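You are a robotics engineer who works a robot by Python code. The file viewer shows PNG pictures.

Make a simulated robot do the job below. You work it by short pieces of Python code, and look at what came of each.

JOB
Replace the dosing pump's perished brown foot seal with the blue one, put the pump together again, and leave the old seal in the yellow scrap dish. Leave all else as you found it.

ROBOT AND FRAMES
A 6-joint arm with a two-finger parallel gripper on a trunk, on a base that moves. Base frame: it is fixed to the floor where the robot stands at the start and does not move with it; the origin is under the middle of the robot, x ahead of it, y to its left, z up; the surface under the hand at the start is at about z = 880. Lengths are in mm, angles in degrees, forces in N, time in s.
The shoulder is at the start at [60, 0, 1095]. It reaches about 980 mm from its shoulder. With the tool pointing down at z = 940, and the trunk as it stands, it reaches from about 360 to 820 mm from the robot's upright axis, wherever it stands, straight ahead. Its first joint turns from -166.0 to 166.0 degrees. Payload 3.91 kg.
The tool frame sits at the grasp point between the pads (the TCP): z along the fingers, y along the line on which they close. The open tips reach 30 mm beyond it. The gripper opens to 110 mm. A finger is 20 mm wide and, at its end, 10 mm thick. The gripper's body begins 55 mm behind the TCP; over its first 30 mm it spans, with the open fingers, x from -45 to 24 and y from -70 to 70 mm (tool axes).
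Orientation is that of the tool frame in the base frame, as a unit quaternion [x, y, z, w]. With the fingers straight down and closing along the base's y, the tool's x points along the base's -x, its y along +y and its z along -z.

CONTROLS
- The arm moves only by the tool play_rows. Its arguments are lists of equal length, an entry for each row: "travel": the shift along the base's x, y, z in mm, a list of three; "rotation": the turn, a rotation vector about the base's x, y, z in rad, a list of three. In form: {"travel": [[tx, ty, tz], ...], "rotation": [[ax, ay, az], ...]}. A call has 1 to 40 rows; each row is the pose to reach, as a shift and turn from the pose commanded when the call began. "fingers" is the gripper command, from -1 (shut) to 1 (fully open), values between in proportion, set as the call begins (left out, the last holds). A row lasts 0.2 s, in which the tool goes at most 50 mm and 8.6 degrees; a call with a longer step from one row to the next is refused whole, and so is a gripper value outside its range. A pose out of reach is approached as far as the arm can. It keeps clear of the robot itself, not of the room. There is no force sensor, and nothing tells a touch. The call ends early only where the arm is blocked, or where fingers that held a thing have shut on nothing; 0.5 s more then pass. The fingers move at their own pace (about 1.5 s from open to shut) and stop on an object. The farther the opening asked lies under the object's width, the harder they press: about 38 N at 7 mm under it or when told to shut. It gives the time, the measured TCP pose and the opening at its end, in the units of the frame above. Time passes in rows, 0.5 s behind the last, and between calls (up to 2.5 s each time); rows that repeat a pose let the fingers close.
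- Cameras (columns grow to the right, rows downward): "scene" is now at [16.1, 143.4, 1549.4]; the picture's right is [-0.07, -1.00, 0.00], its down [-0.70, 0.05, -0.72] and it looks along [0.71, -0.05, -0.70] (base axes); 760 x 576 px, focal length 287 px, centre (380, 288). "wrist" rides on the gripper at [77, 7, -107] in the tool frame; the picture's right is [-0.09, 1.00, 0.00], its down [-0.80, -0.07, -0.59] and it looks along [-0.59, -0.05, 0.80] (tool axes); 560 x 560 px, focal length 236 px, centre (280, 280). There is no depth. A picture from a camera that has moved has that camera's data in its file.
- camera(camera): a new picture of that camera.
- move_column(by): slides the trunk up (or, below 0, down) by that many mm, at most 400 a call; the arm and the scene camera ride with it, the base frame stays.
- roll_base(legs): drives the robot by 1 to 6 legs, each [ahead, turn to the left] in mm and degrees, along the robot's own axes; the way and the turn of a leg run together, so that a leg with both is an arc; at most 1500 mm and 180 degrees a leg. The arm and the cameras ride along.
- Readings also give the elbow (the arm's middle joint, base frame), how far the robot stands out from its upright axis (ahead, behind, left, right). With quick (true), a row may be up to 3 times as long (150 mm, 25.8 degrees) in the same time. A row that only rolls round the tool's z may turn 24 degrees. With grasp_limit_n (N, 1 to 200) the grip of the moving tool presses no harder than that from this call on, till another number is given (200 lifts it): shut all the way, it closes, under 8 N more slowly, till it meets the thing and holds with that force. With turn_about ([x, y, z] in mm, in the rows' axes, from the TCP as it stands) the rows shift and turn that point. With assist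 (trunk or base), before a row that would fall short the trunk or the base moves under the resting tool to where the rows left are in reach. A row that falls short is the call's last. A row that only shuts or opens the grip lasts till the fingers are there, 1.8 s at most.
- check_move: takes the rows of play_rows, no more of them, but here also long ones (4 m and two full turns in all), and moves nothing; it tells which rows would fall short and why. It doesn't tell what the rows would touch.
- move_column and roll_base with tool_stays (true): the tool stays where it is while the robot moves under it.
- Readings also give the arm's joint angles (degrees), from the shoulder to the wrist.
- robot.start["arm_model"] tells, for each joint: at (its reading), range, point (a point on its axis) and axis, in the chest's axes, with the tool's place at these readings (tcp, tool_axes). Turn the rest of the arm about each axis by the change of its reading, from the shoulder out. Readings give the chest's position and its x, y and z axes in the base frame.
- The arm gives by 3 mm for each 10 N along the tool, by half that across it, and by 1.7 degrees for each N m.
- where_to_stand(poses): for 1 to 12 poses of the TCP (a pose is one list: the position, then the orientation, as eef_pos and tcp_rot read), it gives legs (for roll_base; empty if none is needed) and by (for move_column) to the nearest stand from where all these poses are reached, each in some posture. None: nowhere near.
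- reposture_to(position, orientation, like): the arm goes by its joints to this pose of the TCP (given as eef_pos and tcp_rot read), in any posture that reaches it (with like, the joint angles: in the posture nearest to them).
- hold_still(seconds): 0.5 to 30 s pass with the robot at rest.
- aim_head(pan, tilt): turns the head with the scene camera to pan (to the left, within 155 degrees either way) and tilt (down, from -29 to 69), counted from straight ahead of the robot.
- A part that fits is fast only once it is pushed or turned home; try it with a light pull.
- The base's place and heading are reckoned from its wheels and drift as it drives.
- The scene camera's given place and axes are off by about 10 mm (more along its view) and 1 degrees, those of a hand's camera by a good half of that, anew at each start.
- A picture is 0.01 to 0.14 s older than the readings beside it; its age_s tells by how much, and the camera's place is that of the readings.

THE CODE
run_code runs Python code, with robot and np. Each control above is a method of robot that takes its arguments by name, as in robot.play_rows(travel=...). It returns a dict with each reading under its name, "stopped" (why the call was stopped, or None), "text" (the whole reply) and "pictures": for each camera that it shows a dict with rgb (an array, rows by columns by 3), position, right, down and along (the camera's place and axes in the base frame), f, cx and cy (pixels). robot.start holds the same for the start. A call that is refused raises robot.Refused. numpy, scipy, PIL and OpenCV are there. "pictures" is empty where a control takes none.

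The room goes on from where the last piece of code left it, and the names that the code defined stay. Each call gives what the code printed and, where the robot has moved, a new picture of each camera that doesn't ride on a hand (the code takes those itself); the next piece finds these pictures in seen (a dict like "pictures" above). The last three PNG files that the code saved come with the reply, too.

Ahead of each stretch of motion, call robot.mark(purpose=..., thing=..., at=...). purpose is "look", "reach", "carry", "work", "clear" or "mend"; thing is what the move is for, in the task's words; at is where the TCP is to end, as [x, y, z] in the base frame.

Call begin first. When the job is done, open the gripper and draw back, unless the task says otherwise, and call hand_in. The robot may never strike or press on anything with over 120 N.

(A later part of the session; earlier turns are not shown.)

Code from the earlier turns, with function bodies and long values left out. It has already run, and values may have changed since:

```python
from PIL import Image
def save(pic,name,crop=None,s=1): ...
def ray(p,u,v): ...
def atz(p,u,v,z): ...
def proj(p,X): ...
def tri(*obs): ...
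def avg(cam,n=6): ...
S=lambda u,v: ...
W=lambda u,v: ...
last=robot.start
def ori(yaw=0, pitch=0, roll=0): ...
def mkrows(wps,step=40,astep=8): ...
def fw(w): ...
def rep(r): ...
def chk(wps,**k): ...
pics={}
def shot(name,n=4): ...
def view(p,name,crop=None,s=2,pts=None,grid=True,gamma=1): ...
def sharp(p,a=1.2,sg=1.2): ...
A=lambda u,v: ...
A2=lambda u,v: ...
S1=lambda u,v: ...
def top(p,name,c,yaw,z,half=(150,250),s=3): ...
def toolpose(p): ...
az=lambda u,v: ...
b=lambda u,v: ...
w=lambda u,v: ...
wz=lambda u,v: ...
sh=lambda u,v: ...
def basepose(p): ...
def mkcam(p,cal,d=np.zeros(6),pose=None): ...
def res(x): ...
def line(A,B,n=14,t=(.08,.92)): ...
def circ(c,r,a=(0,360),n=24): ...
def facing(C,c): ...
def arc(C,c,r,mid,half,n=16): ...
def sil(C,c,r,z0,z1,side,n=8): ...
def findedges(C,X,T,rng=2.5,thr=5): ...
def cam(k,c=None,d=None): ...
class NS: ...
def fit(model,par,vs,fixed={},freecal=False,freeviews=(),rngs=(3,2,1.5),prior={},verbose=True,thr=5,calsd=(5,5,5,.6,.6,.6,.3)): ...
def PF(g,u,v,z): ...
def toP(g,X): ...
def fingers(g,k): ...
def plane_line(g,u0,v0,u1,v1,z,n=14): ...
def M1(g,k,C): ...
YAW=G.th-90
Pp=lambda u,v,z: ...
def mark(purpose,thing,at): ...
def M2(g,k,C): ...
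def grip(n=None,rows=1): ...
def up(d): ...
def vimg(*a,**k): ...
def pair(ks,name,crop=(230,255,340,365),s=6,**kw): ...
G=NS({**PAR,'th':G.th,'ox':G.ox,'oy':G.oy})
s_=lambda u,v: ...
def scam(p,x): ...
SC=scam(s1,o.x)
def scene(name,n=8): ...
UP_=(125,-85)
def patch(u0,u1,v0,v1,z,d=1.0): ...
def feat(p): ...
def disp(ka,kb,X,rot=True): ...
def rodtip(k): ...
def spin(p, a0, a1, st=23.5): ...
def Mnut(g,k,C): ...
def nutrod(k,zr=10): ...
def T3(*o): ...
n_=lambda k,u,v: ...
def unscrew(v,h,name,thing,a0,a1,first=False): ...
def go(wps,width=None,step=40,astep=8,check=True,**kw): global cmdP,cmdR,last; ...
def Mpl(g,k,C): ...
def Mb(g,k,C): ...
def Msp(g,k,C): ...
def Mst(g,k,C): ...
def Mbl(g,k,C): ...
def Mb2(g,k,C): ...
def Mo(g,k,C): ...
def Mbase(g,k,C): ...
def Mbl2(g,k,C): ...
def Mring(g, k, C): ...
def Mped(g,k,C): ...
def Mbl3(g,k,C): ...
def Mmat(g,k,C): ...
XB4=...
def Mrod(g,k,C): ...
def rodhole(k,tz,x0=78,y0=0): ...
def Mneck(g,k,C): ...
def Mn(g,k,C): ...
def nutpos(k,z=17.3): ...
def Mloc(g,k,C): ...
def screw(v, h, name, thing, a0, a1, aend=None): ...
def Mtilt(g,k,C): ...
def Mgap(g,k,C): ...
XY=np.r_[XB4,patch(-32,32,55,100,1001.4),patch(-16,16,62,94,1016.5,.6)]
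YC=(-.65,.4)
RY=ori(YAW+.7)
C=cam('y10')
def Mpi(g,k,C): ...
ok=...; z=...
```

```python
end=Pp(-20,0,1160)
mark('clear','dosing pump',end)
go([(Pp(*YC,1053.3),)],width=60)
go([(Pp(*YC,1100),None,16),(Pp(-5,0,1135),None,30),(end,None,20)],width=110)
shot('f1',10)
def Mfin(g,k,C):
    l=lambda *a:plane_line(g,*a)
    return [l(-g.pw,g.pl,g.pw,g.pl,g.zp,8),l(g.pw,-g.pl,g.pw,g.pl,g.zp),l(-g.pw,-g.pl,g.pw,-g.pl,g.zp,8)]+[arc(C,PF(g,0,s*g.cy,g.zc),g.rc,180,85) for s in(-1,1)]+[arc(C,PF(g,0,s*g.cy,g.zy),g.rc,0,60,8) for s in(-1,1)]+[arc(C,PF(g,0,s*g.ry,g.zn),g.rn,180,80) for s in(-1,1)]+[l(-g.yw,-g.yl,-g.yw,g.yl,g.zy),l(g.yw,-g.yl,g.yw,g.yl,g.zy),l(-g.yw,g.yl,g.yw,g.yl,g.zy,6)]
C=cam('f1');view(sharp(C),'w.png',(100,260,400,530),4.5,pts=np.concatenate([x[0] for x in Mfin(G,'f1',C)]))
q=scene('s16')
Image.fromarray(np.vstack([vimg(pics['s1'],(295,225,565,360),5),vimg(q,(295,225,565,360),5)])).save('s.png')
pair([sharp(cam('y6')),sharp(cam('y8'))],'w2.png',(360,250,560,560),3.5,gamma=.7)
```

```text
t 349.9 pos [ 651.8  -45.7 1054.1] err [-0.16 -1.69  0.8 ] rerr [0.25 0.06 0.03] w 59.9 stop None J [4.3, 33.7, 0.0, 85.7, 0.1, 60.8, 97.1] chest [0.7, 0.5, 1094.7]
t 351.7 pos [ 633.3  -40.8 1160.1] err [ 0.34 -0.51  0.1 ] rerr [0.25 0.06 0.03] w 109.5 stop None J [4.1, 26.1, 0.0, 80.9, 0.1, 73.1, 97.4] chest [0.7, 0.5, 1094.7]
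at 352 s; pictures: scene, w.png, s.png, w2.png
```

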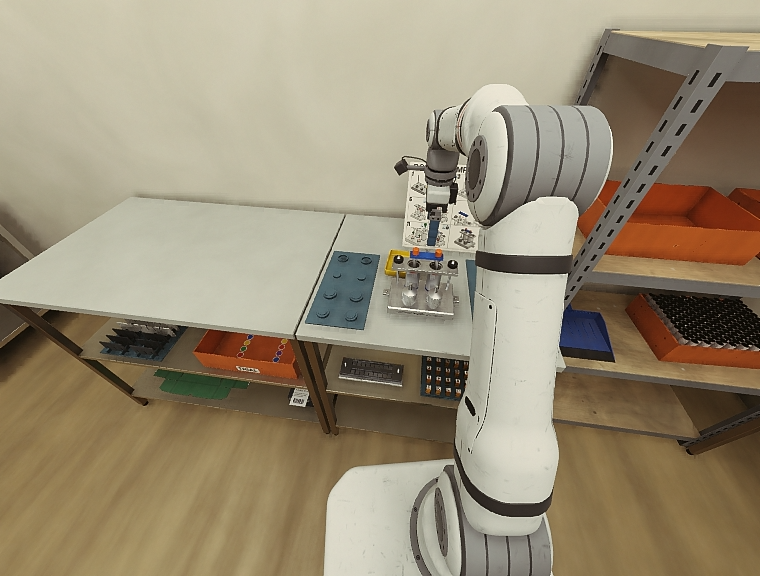

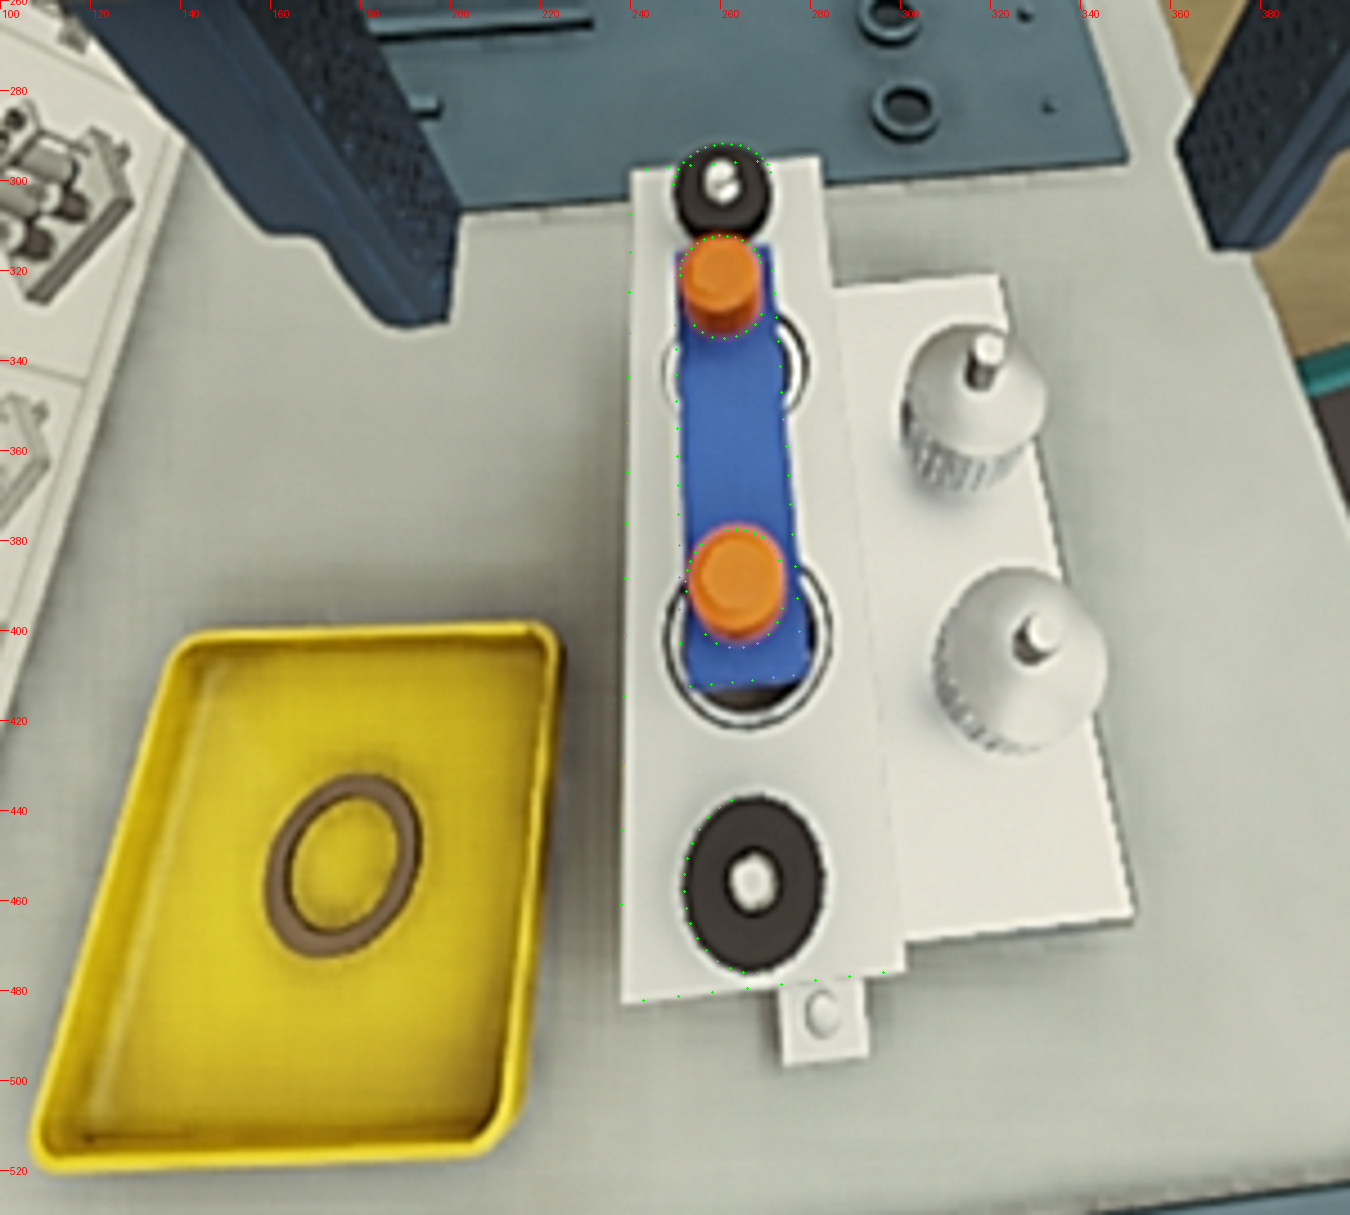

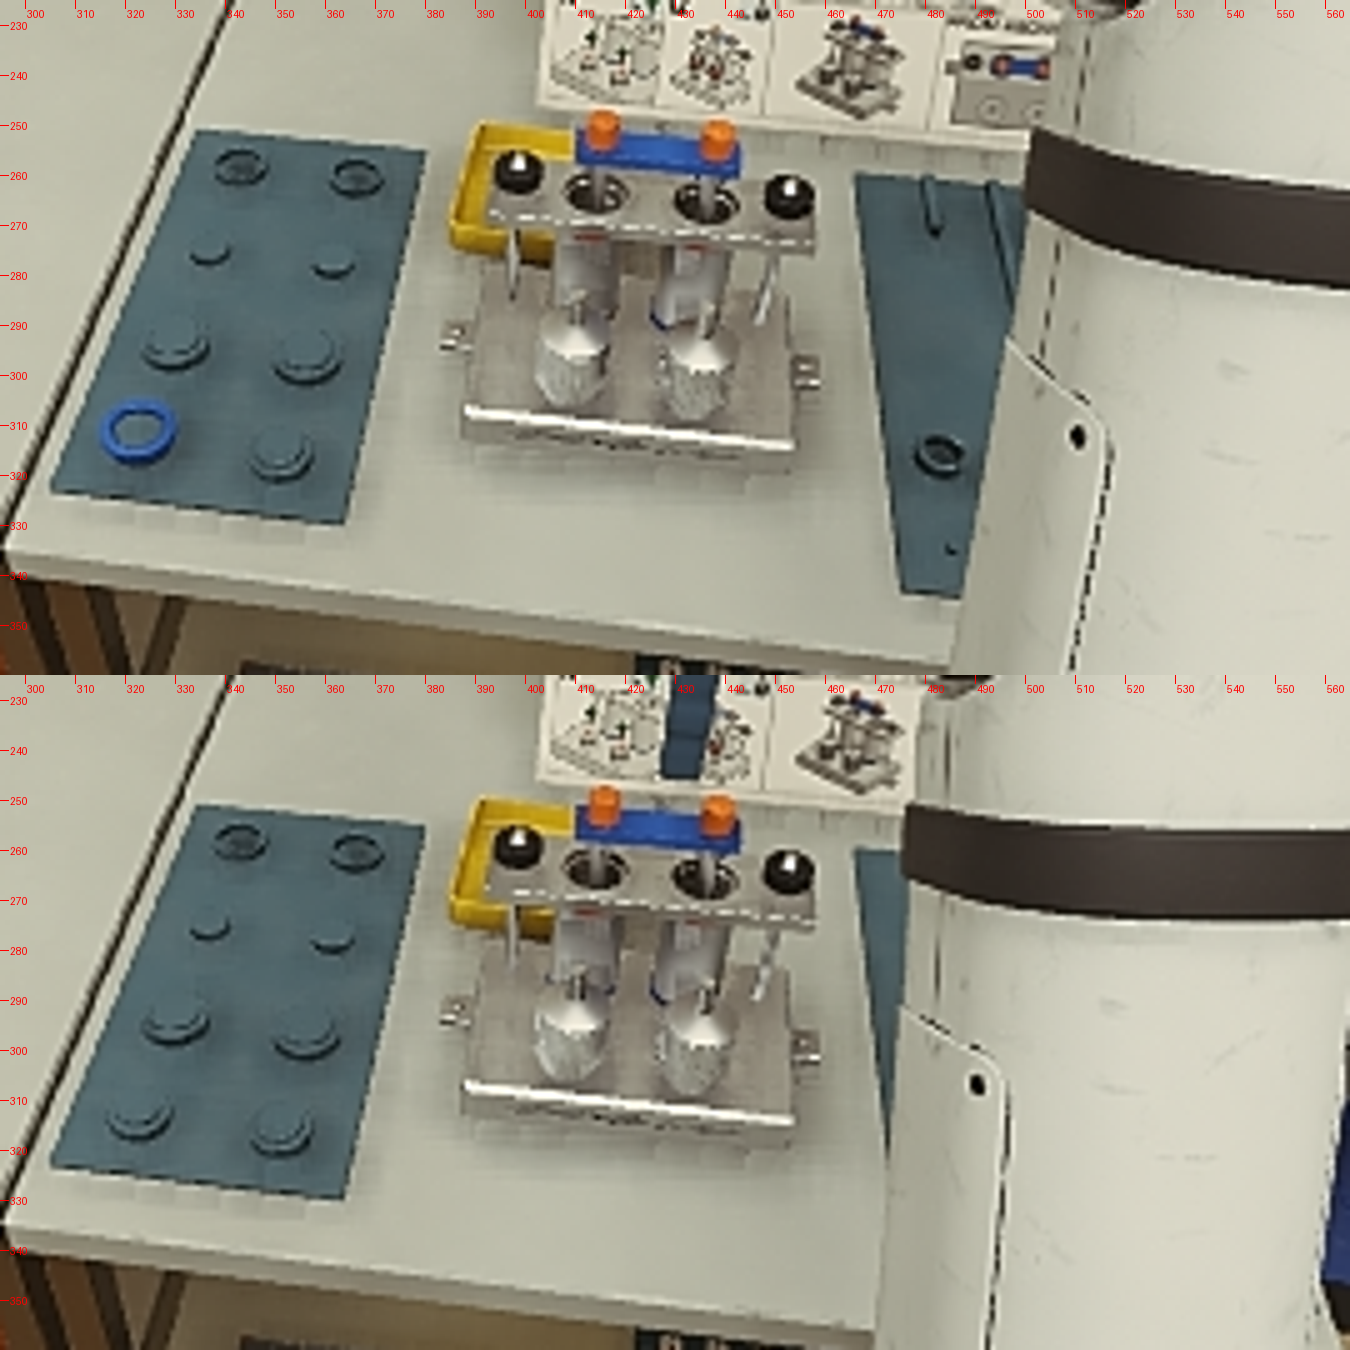

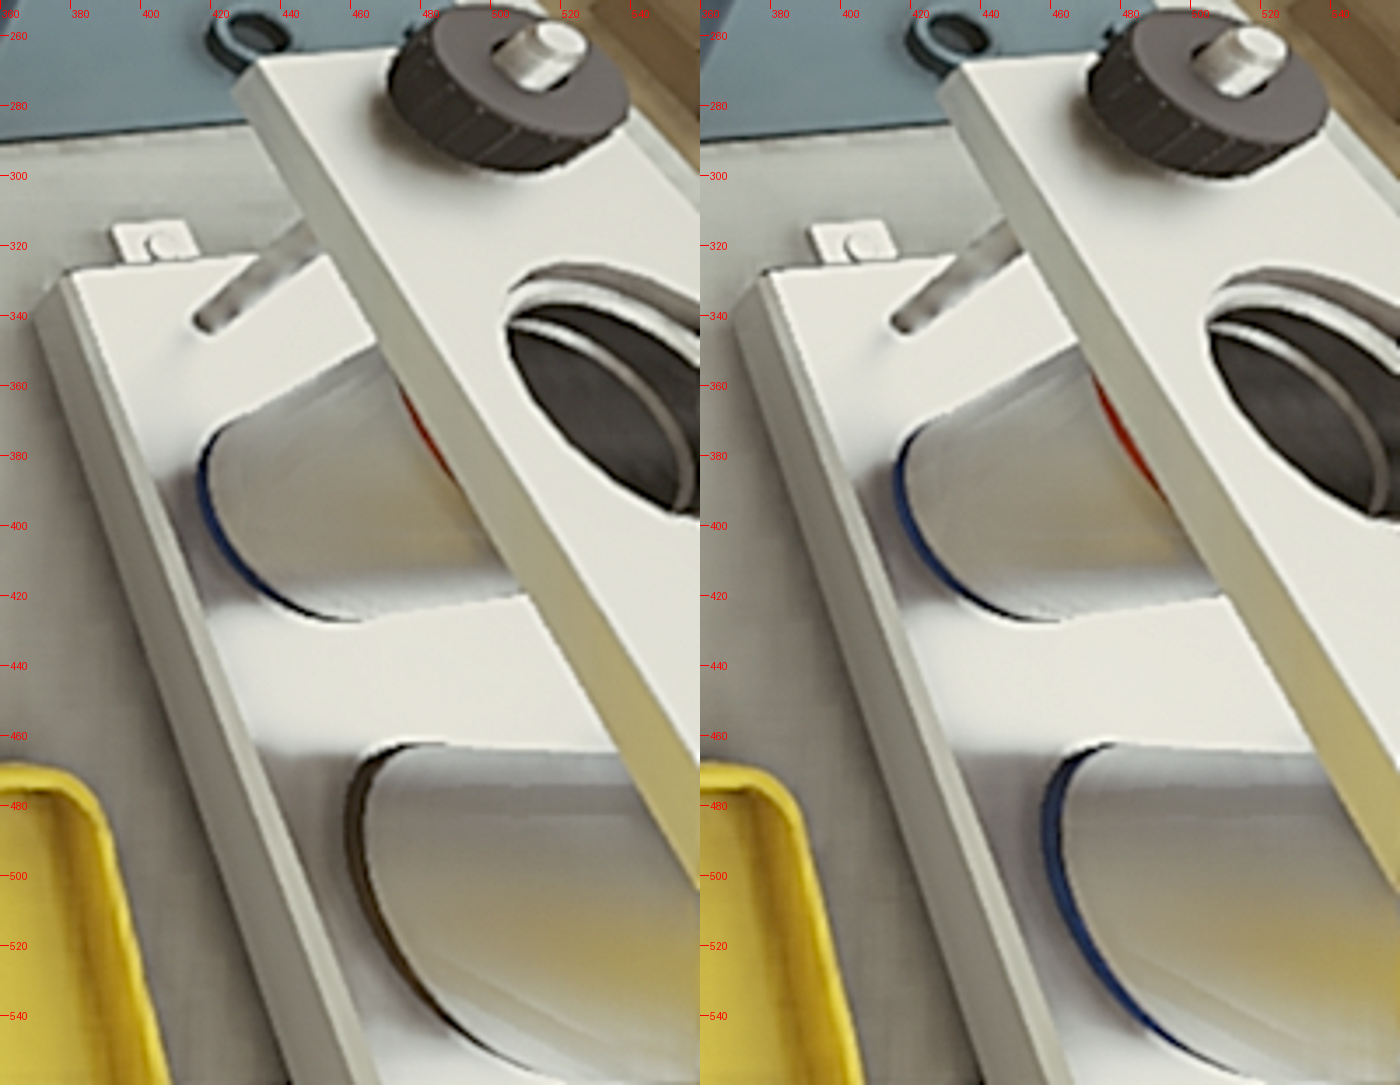

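Request:
hand_in()

```text
Handed in.
```

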